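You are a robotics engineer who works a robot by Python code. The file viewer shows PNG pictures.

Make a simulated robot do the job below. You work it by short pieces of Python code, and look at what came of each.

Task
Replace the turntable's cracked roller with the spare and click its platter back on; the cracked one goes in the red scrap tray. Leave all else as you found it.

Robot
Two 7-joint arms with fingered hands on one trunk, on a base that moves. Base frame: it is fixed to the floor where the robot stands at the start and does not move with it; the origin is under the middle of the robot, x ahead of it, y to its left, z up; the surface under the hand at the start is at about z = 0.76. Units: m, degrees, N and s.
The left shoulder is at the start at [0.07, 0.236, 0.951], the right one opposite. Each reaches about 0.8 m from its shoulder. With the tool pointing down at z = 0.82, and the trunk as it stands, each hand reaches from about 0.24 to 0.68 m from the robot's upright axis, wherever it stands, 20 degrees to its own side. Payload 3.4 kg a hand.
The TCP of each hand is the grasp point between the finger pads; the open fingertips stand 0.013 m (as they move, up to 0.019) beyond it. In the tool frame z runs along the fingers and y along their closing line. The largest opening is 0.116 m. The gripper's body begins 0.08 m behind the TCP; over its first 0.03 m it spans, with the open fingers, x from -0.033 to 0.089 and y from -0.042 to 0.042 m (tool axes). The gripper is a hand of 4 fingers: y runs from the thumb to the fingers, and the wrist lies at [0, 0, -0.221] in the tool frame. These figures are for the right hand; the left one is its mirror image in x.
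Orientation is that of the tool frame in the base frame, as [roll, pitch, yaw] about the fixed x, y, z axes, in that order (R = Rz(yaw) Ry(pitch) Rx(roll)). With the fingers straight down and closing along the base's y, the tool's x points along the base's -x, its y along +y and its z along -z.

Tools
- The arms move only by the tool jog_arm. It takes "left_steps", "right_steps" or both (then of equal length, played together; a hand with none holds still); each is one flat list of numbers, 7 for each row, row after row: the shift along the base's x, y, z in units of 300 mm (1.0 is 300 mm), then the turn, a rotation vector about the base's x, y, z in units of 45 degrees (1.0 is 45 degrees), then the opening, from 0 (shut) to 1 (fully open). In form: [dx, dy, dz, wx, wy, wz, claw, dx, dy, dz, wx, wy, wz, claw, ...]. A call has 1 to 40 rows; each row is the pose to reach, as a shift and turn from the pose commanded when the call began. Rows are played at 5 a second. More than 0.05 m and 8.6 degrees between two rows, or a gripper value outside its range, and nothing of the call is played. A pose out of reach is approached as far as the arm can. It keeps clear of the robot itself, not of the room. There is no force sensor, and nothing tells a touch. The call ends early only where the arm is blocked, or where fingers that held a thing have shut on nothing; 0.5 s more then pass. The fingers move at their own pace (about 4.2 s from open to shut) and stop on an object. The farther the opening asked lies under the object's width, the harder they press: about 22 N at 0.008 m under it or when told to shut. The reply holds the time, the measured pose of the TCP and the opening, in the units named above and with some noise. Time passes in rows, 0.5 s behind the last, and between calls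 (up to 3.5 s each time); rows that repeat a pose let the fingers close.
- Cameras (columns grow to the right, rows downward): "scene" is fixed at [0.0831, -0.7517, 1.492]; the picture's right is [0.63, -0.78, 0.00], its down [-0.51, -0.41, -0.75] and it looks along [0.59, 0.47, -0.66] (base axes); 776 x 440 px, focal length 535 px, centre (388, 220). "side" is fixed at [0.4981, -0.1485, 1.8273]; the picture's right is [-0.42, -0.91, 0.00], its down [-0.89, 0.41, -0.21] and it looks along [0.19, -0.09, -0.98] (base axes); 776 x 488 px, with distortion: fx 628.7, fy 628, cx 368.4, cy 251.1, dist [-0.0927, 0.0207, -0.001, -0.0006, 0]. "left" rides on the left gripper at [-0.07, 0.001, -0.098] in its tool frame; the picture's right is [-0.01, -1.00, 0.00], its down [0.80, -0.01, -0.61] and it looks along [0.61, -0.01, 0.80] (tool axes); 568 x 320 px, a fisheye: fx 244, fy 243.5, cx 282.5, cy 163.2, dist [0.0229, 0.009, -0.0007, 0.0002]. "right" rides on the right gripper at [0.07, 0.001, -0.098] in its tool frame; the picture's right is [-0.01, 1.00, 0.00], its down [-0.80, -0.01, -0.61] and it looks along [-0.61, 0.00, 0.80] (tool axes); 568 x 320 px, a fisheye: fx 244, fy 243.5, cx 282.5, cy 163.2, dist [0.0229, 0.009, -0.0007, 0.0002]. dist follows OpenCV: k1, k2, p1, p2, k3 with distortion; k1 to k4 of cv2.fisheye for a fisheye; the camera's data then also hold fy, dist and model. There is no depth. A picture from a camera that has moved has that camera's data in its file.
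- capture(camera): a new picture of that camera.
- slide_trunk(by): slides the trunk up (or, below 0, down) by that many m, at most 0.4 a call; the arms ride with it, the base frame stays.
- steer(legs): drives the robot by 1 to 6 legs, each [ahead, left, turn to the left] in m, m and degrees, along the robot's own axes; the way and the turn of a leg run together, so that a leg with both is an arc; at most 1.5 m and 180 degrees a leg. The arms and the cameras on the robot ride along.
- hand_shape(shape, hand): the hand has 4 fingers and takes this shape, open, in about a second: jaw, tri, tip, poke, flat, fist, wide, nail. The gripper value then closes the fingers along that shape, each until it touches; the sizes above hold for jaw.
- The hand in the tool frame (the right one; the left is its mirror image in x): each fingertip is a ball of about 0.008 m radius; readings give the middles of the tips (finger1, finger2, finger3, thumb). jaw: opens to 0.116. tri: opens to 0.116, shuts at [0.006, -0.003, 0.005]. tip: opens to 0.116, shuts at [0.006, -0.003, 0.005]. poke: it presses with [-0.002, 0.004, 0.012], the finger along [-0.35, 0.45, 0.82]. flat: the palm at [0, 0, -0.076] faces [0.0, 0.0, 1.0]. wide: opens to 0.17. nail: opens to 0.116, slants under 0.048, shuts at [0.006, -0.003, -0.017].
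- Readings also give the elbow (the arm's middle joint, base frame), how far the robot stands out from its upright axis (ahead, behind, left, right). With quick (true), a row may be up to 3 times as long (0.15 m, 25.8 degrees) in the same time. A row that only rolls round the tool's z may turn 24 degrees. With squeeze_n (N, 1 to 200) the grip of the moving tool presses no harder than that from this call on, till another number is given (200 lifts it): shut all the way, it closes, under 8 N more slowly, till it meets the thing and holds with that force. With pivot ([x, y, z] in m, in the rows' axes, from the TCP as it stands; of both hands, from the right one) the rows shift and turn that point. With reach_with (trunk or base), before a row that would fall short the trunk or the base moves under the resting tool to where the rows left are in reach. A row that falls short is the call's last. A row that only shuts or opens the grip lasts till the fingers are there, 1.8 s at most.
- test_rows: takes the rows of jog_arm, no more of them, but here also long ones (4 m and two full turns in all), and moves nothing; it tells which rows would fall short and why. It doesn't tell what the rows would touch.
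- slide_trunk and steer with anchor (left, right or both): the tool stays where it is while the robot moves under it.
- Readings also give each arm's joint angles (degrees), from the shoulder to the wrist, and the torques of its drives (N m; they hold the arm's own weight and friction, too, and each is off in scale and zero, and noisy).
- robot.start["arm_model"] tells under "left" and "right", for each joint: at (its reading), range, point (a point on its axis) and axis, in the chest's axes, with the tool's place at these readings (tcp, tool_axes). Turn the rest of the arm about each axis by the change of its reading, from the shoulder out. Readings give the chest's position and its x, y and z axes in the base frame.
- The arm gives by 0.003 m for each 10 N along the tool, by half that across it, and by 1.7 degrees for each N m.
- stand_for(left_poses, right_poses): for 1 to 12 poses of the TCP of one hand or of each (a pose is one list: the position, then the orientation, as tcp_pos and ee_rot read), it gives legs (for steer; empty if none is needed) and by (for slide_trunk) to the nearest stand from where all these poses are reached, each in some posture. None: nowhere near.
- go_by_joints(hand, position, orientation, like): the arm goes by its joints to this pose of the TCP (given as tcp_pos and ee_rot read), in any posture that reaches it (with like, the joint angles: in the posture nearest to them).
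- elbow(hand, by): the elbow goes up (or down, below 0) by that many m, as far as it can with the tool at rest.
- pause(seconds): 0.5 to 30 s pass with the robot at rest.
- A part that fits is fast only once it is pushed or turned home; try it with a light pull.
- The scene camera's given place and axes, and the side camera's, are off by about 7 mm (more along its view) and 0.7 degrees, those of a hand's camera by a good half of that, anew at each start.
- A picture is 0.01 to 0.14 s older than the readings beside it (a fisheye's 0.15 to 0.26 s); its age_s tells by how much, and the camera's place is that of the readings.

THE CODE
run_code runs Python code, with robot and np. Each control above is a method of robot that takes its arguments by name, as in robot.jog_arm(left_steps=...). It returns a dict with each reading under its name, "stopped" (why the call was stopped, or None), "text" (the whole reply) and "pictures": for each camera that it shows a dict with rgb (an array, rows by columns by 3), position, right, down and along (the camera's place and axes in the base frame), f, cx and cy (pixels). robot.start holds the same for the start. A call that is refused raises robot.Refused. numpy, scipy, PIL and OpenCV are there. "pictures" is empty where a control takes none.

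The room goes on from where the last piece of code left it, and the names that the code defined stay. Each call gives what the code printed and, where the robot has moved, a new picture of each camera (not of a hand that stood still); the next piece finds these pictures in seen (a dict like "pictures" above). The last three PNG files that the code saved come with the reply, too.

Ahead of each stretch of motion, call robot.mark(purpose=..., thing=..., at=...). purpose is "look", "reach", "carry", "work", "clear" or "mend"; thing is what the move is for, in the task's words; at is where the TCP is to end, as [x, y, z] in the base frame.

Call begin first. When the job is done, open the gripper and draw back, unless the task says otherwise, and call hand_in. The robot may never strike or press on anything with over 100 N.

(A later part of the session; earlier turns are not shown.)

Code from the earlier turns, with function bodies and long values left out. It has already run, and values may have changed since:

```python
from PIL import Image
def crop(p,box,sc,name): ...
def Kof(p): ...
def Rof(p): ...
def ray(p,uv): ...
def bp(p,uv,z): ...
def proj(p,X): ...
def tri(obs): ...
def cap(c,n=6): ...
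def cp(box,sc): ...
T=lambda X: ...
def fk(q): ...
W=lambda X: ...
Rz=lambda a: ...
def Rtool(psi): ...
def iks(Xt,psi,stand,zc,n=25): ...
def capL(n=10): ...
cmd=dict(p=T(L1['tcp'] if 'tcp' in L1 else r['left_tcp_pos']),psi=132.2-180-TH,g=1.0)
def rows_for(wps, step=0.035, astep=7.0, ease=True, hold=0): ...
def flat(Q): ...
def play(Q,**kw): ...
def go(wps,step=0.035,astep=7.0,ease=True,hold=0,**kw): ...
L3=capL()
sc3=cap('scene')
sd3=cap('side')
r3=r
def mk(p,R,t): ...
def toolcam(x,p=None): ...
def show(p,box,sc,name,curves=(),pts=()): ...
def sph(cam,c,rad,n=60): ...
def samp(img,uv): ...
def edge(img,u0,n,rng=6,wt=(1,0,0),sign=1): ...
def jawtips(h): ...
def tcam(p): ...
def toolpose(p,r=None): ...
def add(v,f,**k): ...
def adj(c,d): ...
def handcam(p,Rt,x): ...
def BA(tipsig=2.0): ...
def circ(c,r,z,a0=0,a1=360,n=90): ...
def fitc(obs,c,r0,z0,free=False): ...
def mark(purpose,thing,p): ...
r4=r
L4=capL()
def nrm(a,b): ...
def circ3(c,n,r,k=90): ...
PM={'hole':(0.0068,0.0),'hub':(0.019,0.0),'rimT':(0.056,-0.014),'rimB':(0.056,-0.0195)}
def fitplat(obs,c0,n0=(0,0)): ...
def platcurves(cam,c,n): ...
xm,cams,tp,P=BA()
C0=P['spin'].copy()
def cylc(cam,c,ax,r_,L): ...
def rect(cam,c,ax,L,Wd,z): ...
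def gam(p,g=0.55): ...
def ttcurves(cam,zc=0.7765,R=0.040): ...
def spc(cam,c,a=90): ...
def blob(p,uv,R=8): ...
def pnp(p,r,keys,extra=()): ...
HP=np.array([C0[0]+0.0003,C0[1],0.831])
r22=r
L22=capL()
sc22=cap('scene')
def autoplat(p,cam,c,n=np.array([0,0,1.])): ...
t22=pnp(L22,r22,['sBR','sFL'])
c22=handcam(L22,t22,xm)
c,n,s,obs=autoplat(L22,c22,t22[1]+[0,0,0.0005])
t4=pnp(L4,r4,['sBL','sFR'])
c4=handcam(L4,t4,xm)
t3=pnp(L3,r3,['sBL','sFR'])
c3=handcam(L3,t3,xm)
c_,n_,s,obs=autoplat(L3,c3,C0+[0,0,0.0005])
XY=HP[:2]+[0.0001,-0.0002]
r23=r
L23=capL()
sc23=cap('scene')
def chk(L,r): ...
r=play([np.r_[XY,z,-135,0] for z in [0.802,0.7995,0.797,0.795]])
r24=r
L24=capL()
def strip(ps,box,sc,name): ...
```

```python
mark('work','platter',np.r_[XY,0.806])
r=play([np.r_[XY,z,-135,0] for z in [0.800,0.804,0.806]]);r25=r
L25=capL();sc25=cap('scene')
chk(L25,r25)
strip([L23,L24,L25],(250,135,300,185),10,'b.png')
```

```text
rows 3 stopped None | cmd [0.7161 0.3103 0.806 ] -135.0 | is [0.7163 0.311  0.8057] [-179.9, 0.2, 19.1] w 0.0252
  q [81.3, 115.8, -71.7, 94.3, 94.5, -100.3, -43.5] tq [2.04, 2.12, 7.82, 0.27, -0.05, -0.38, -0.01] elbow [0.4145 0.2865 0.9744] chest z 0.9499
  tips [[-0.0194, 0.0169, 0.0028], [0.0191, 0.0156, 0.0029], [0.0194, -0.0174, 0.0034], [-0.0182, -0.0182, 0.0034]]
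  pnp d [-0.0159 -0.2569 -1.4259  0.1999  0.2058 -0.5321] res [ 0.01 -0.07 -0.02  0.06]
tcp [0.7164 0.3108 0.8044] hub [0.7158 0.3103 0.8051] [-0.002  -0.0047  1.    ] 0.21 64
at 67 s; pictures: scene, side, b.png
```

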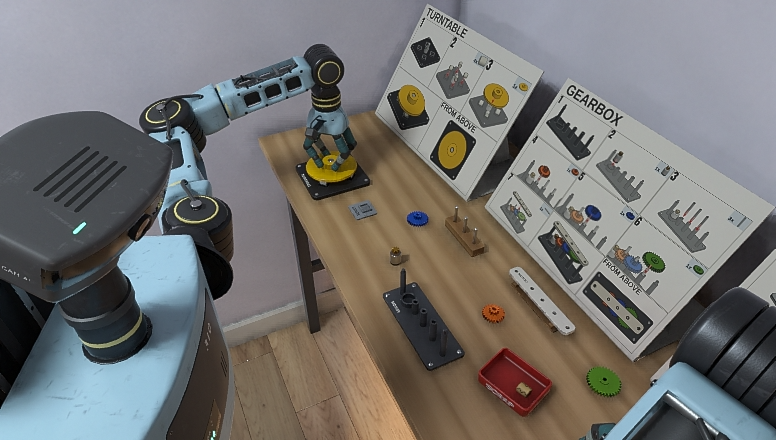

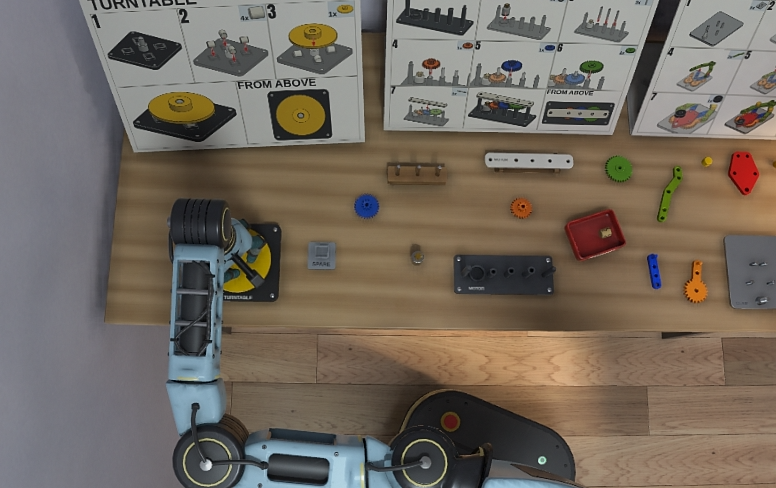

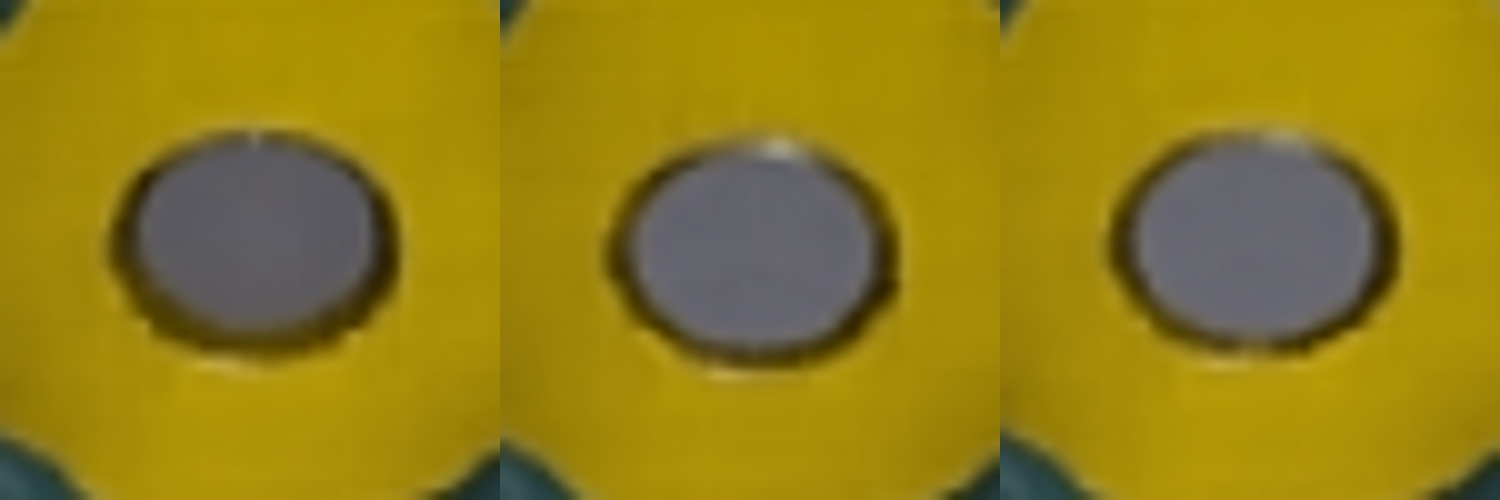

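```python
E=np.array([0.66,0.24,0.905])
mark('clear','platter',E)
Q0=[np.r_[XY,0.804,-135,0.2],np.r_[XY,0.804,-135,0.36]]
keep=dict(cmd);cmd.update(p=np.r_[XY,0.804],g=0.36)
Q1=rows_for([(np.r_[XY,0.83],-135,0.55),((0.70,0.29,0.878),-135,0.8),(E,-135,1.0)],step=0.022)
cmd.update(keep)
r=play(np.vstack([Q0,Q1]),squeeze_n=9);r26=r
L26=capL();sc26=cap('scene');sd26=cap('side')
strip([sc3,sc26],(290,135,380,225),8,'a.png')
d=np.abs(sd26['rgb'].astype(int)-sd3['rgb'].astype(int)).max(2);Image.fromarray(np.clip(d*4,0,255).astype(np.uint8)).resize((1552,976)).save('b.png')
crop(L26,(0,0,568,320),2.5,'c.png')
```

```text
rows 11 stopped None | cmd [0.66  0.24  0.905] -135.0 | is [0.6586 0.2405 0.9069] [-179.9, 0.0, 19.1] w 0.1158
  q [58.8, 131.8, -45.0, 109.2, 116.2, -101.6, -34.9] tq [0.36, 4.8, 5.27, -1.52, 0.09, -0.21, 0.02] elbow [0.361  0.2647 1.056 ] chest z 0.953
  tips [[-0.0192, 0.0654, 0.0053], [0.0189, 0.0655, 0.0051], [0.0191, -0.0665, 0.0042], [-0.019, -0.0662, 0.005]]
at 70 s; pictures: scene, left, side, a.png, b.png, c.png
```

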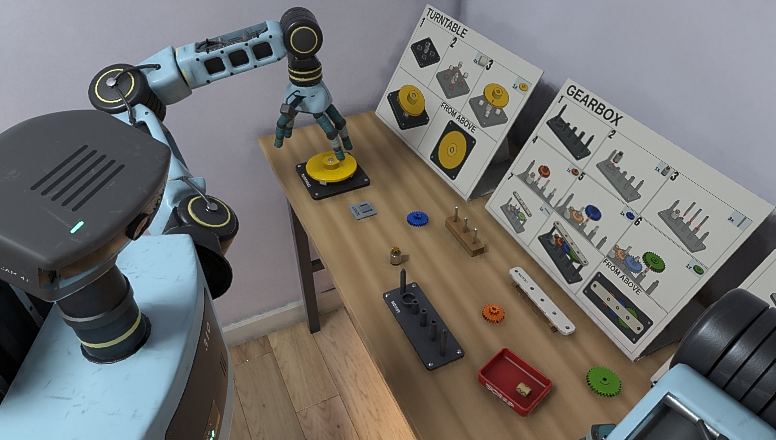

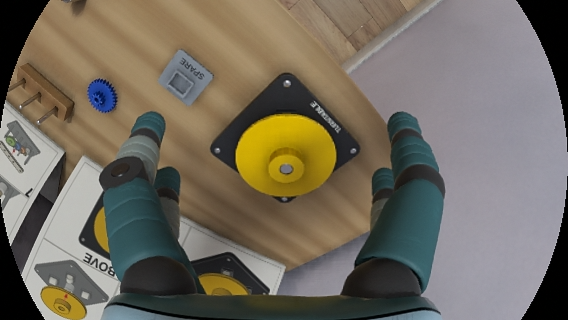

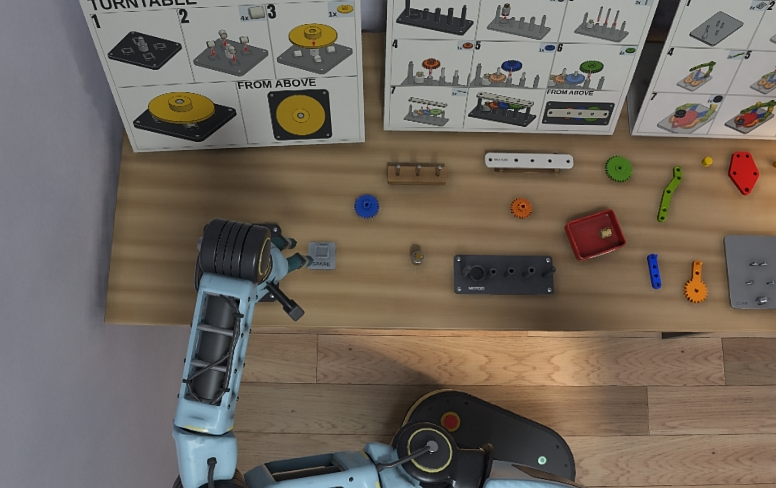

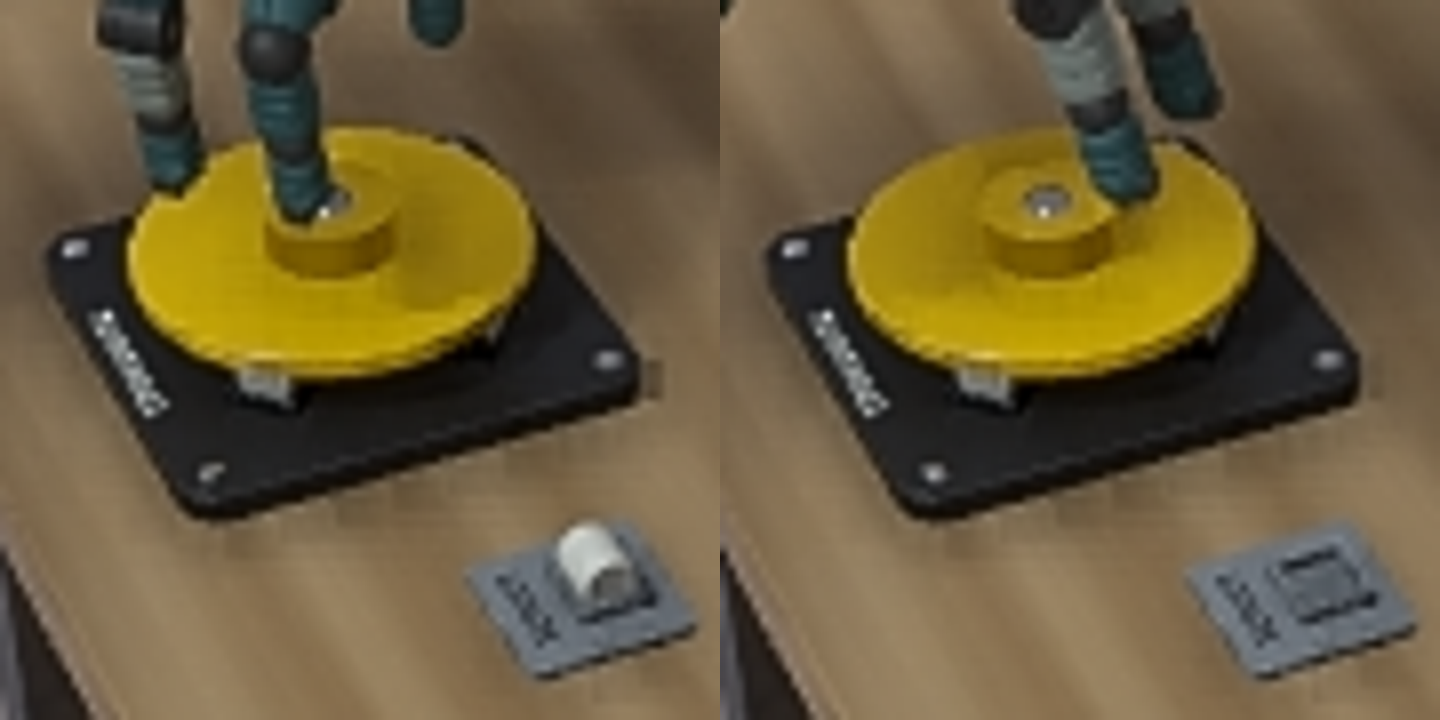

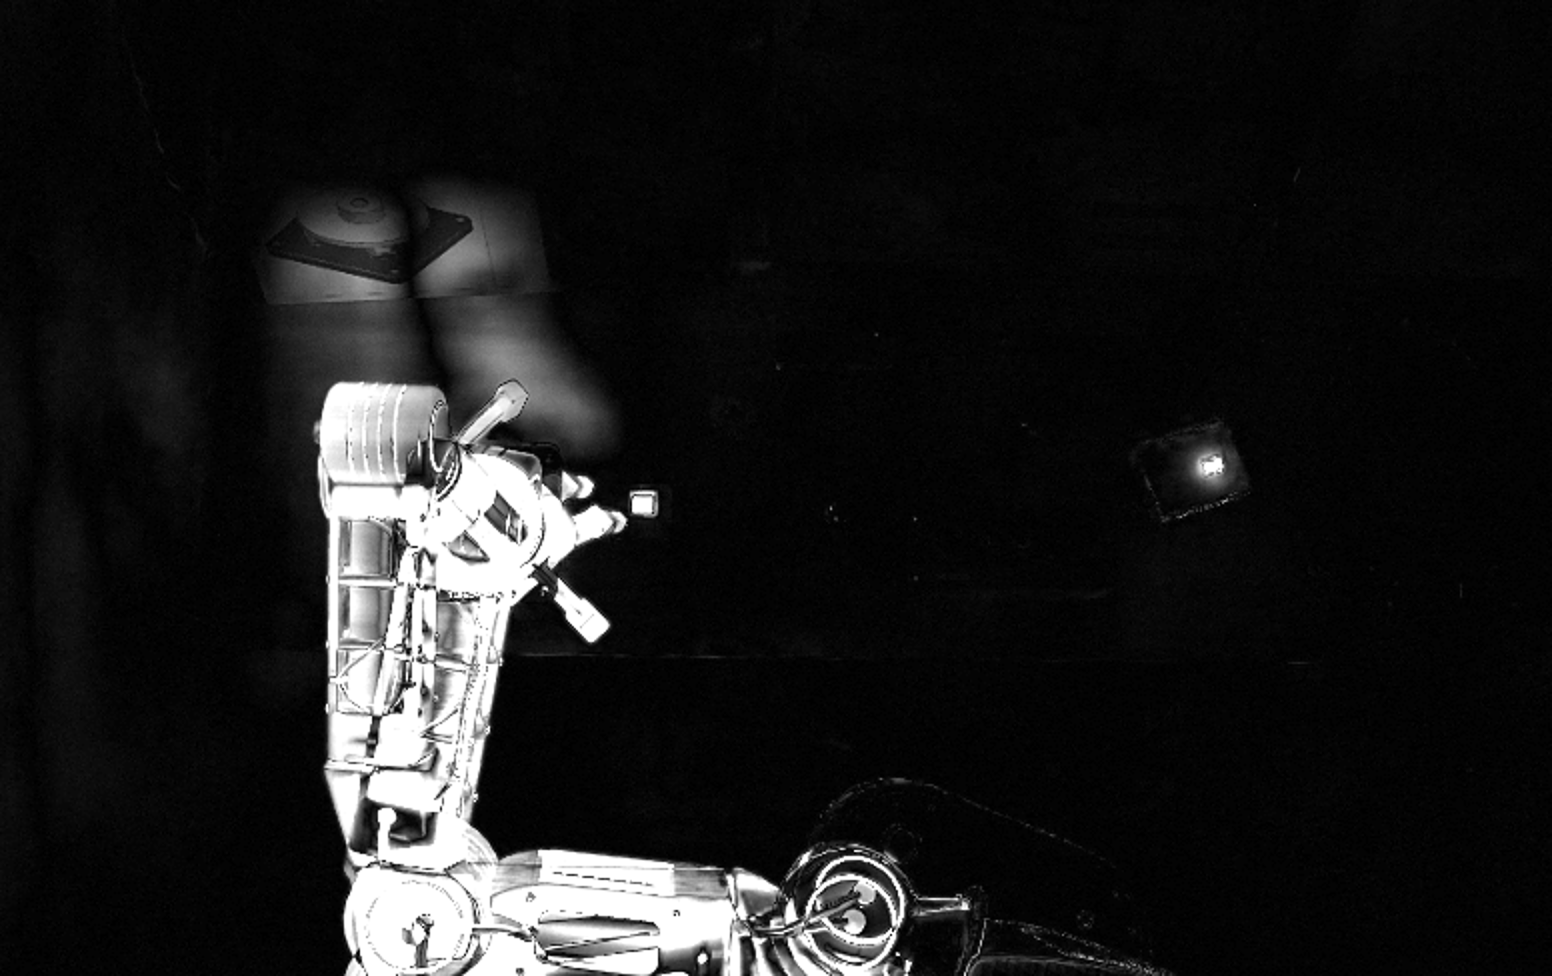

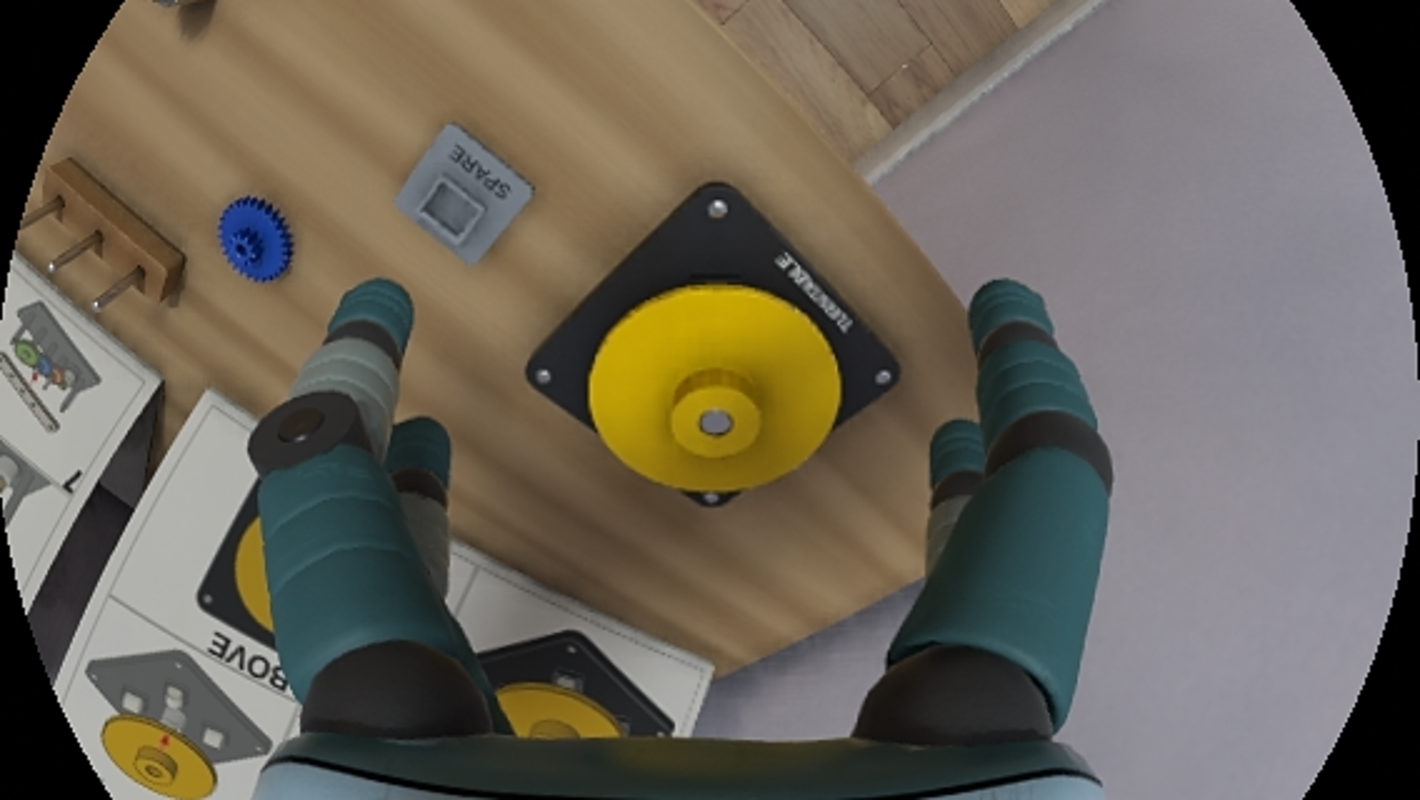

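Request:
hand_in()

```text
Handed in.
```

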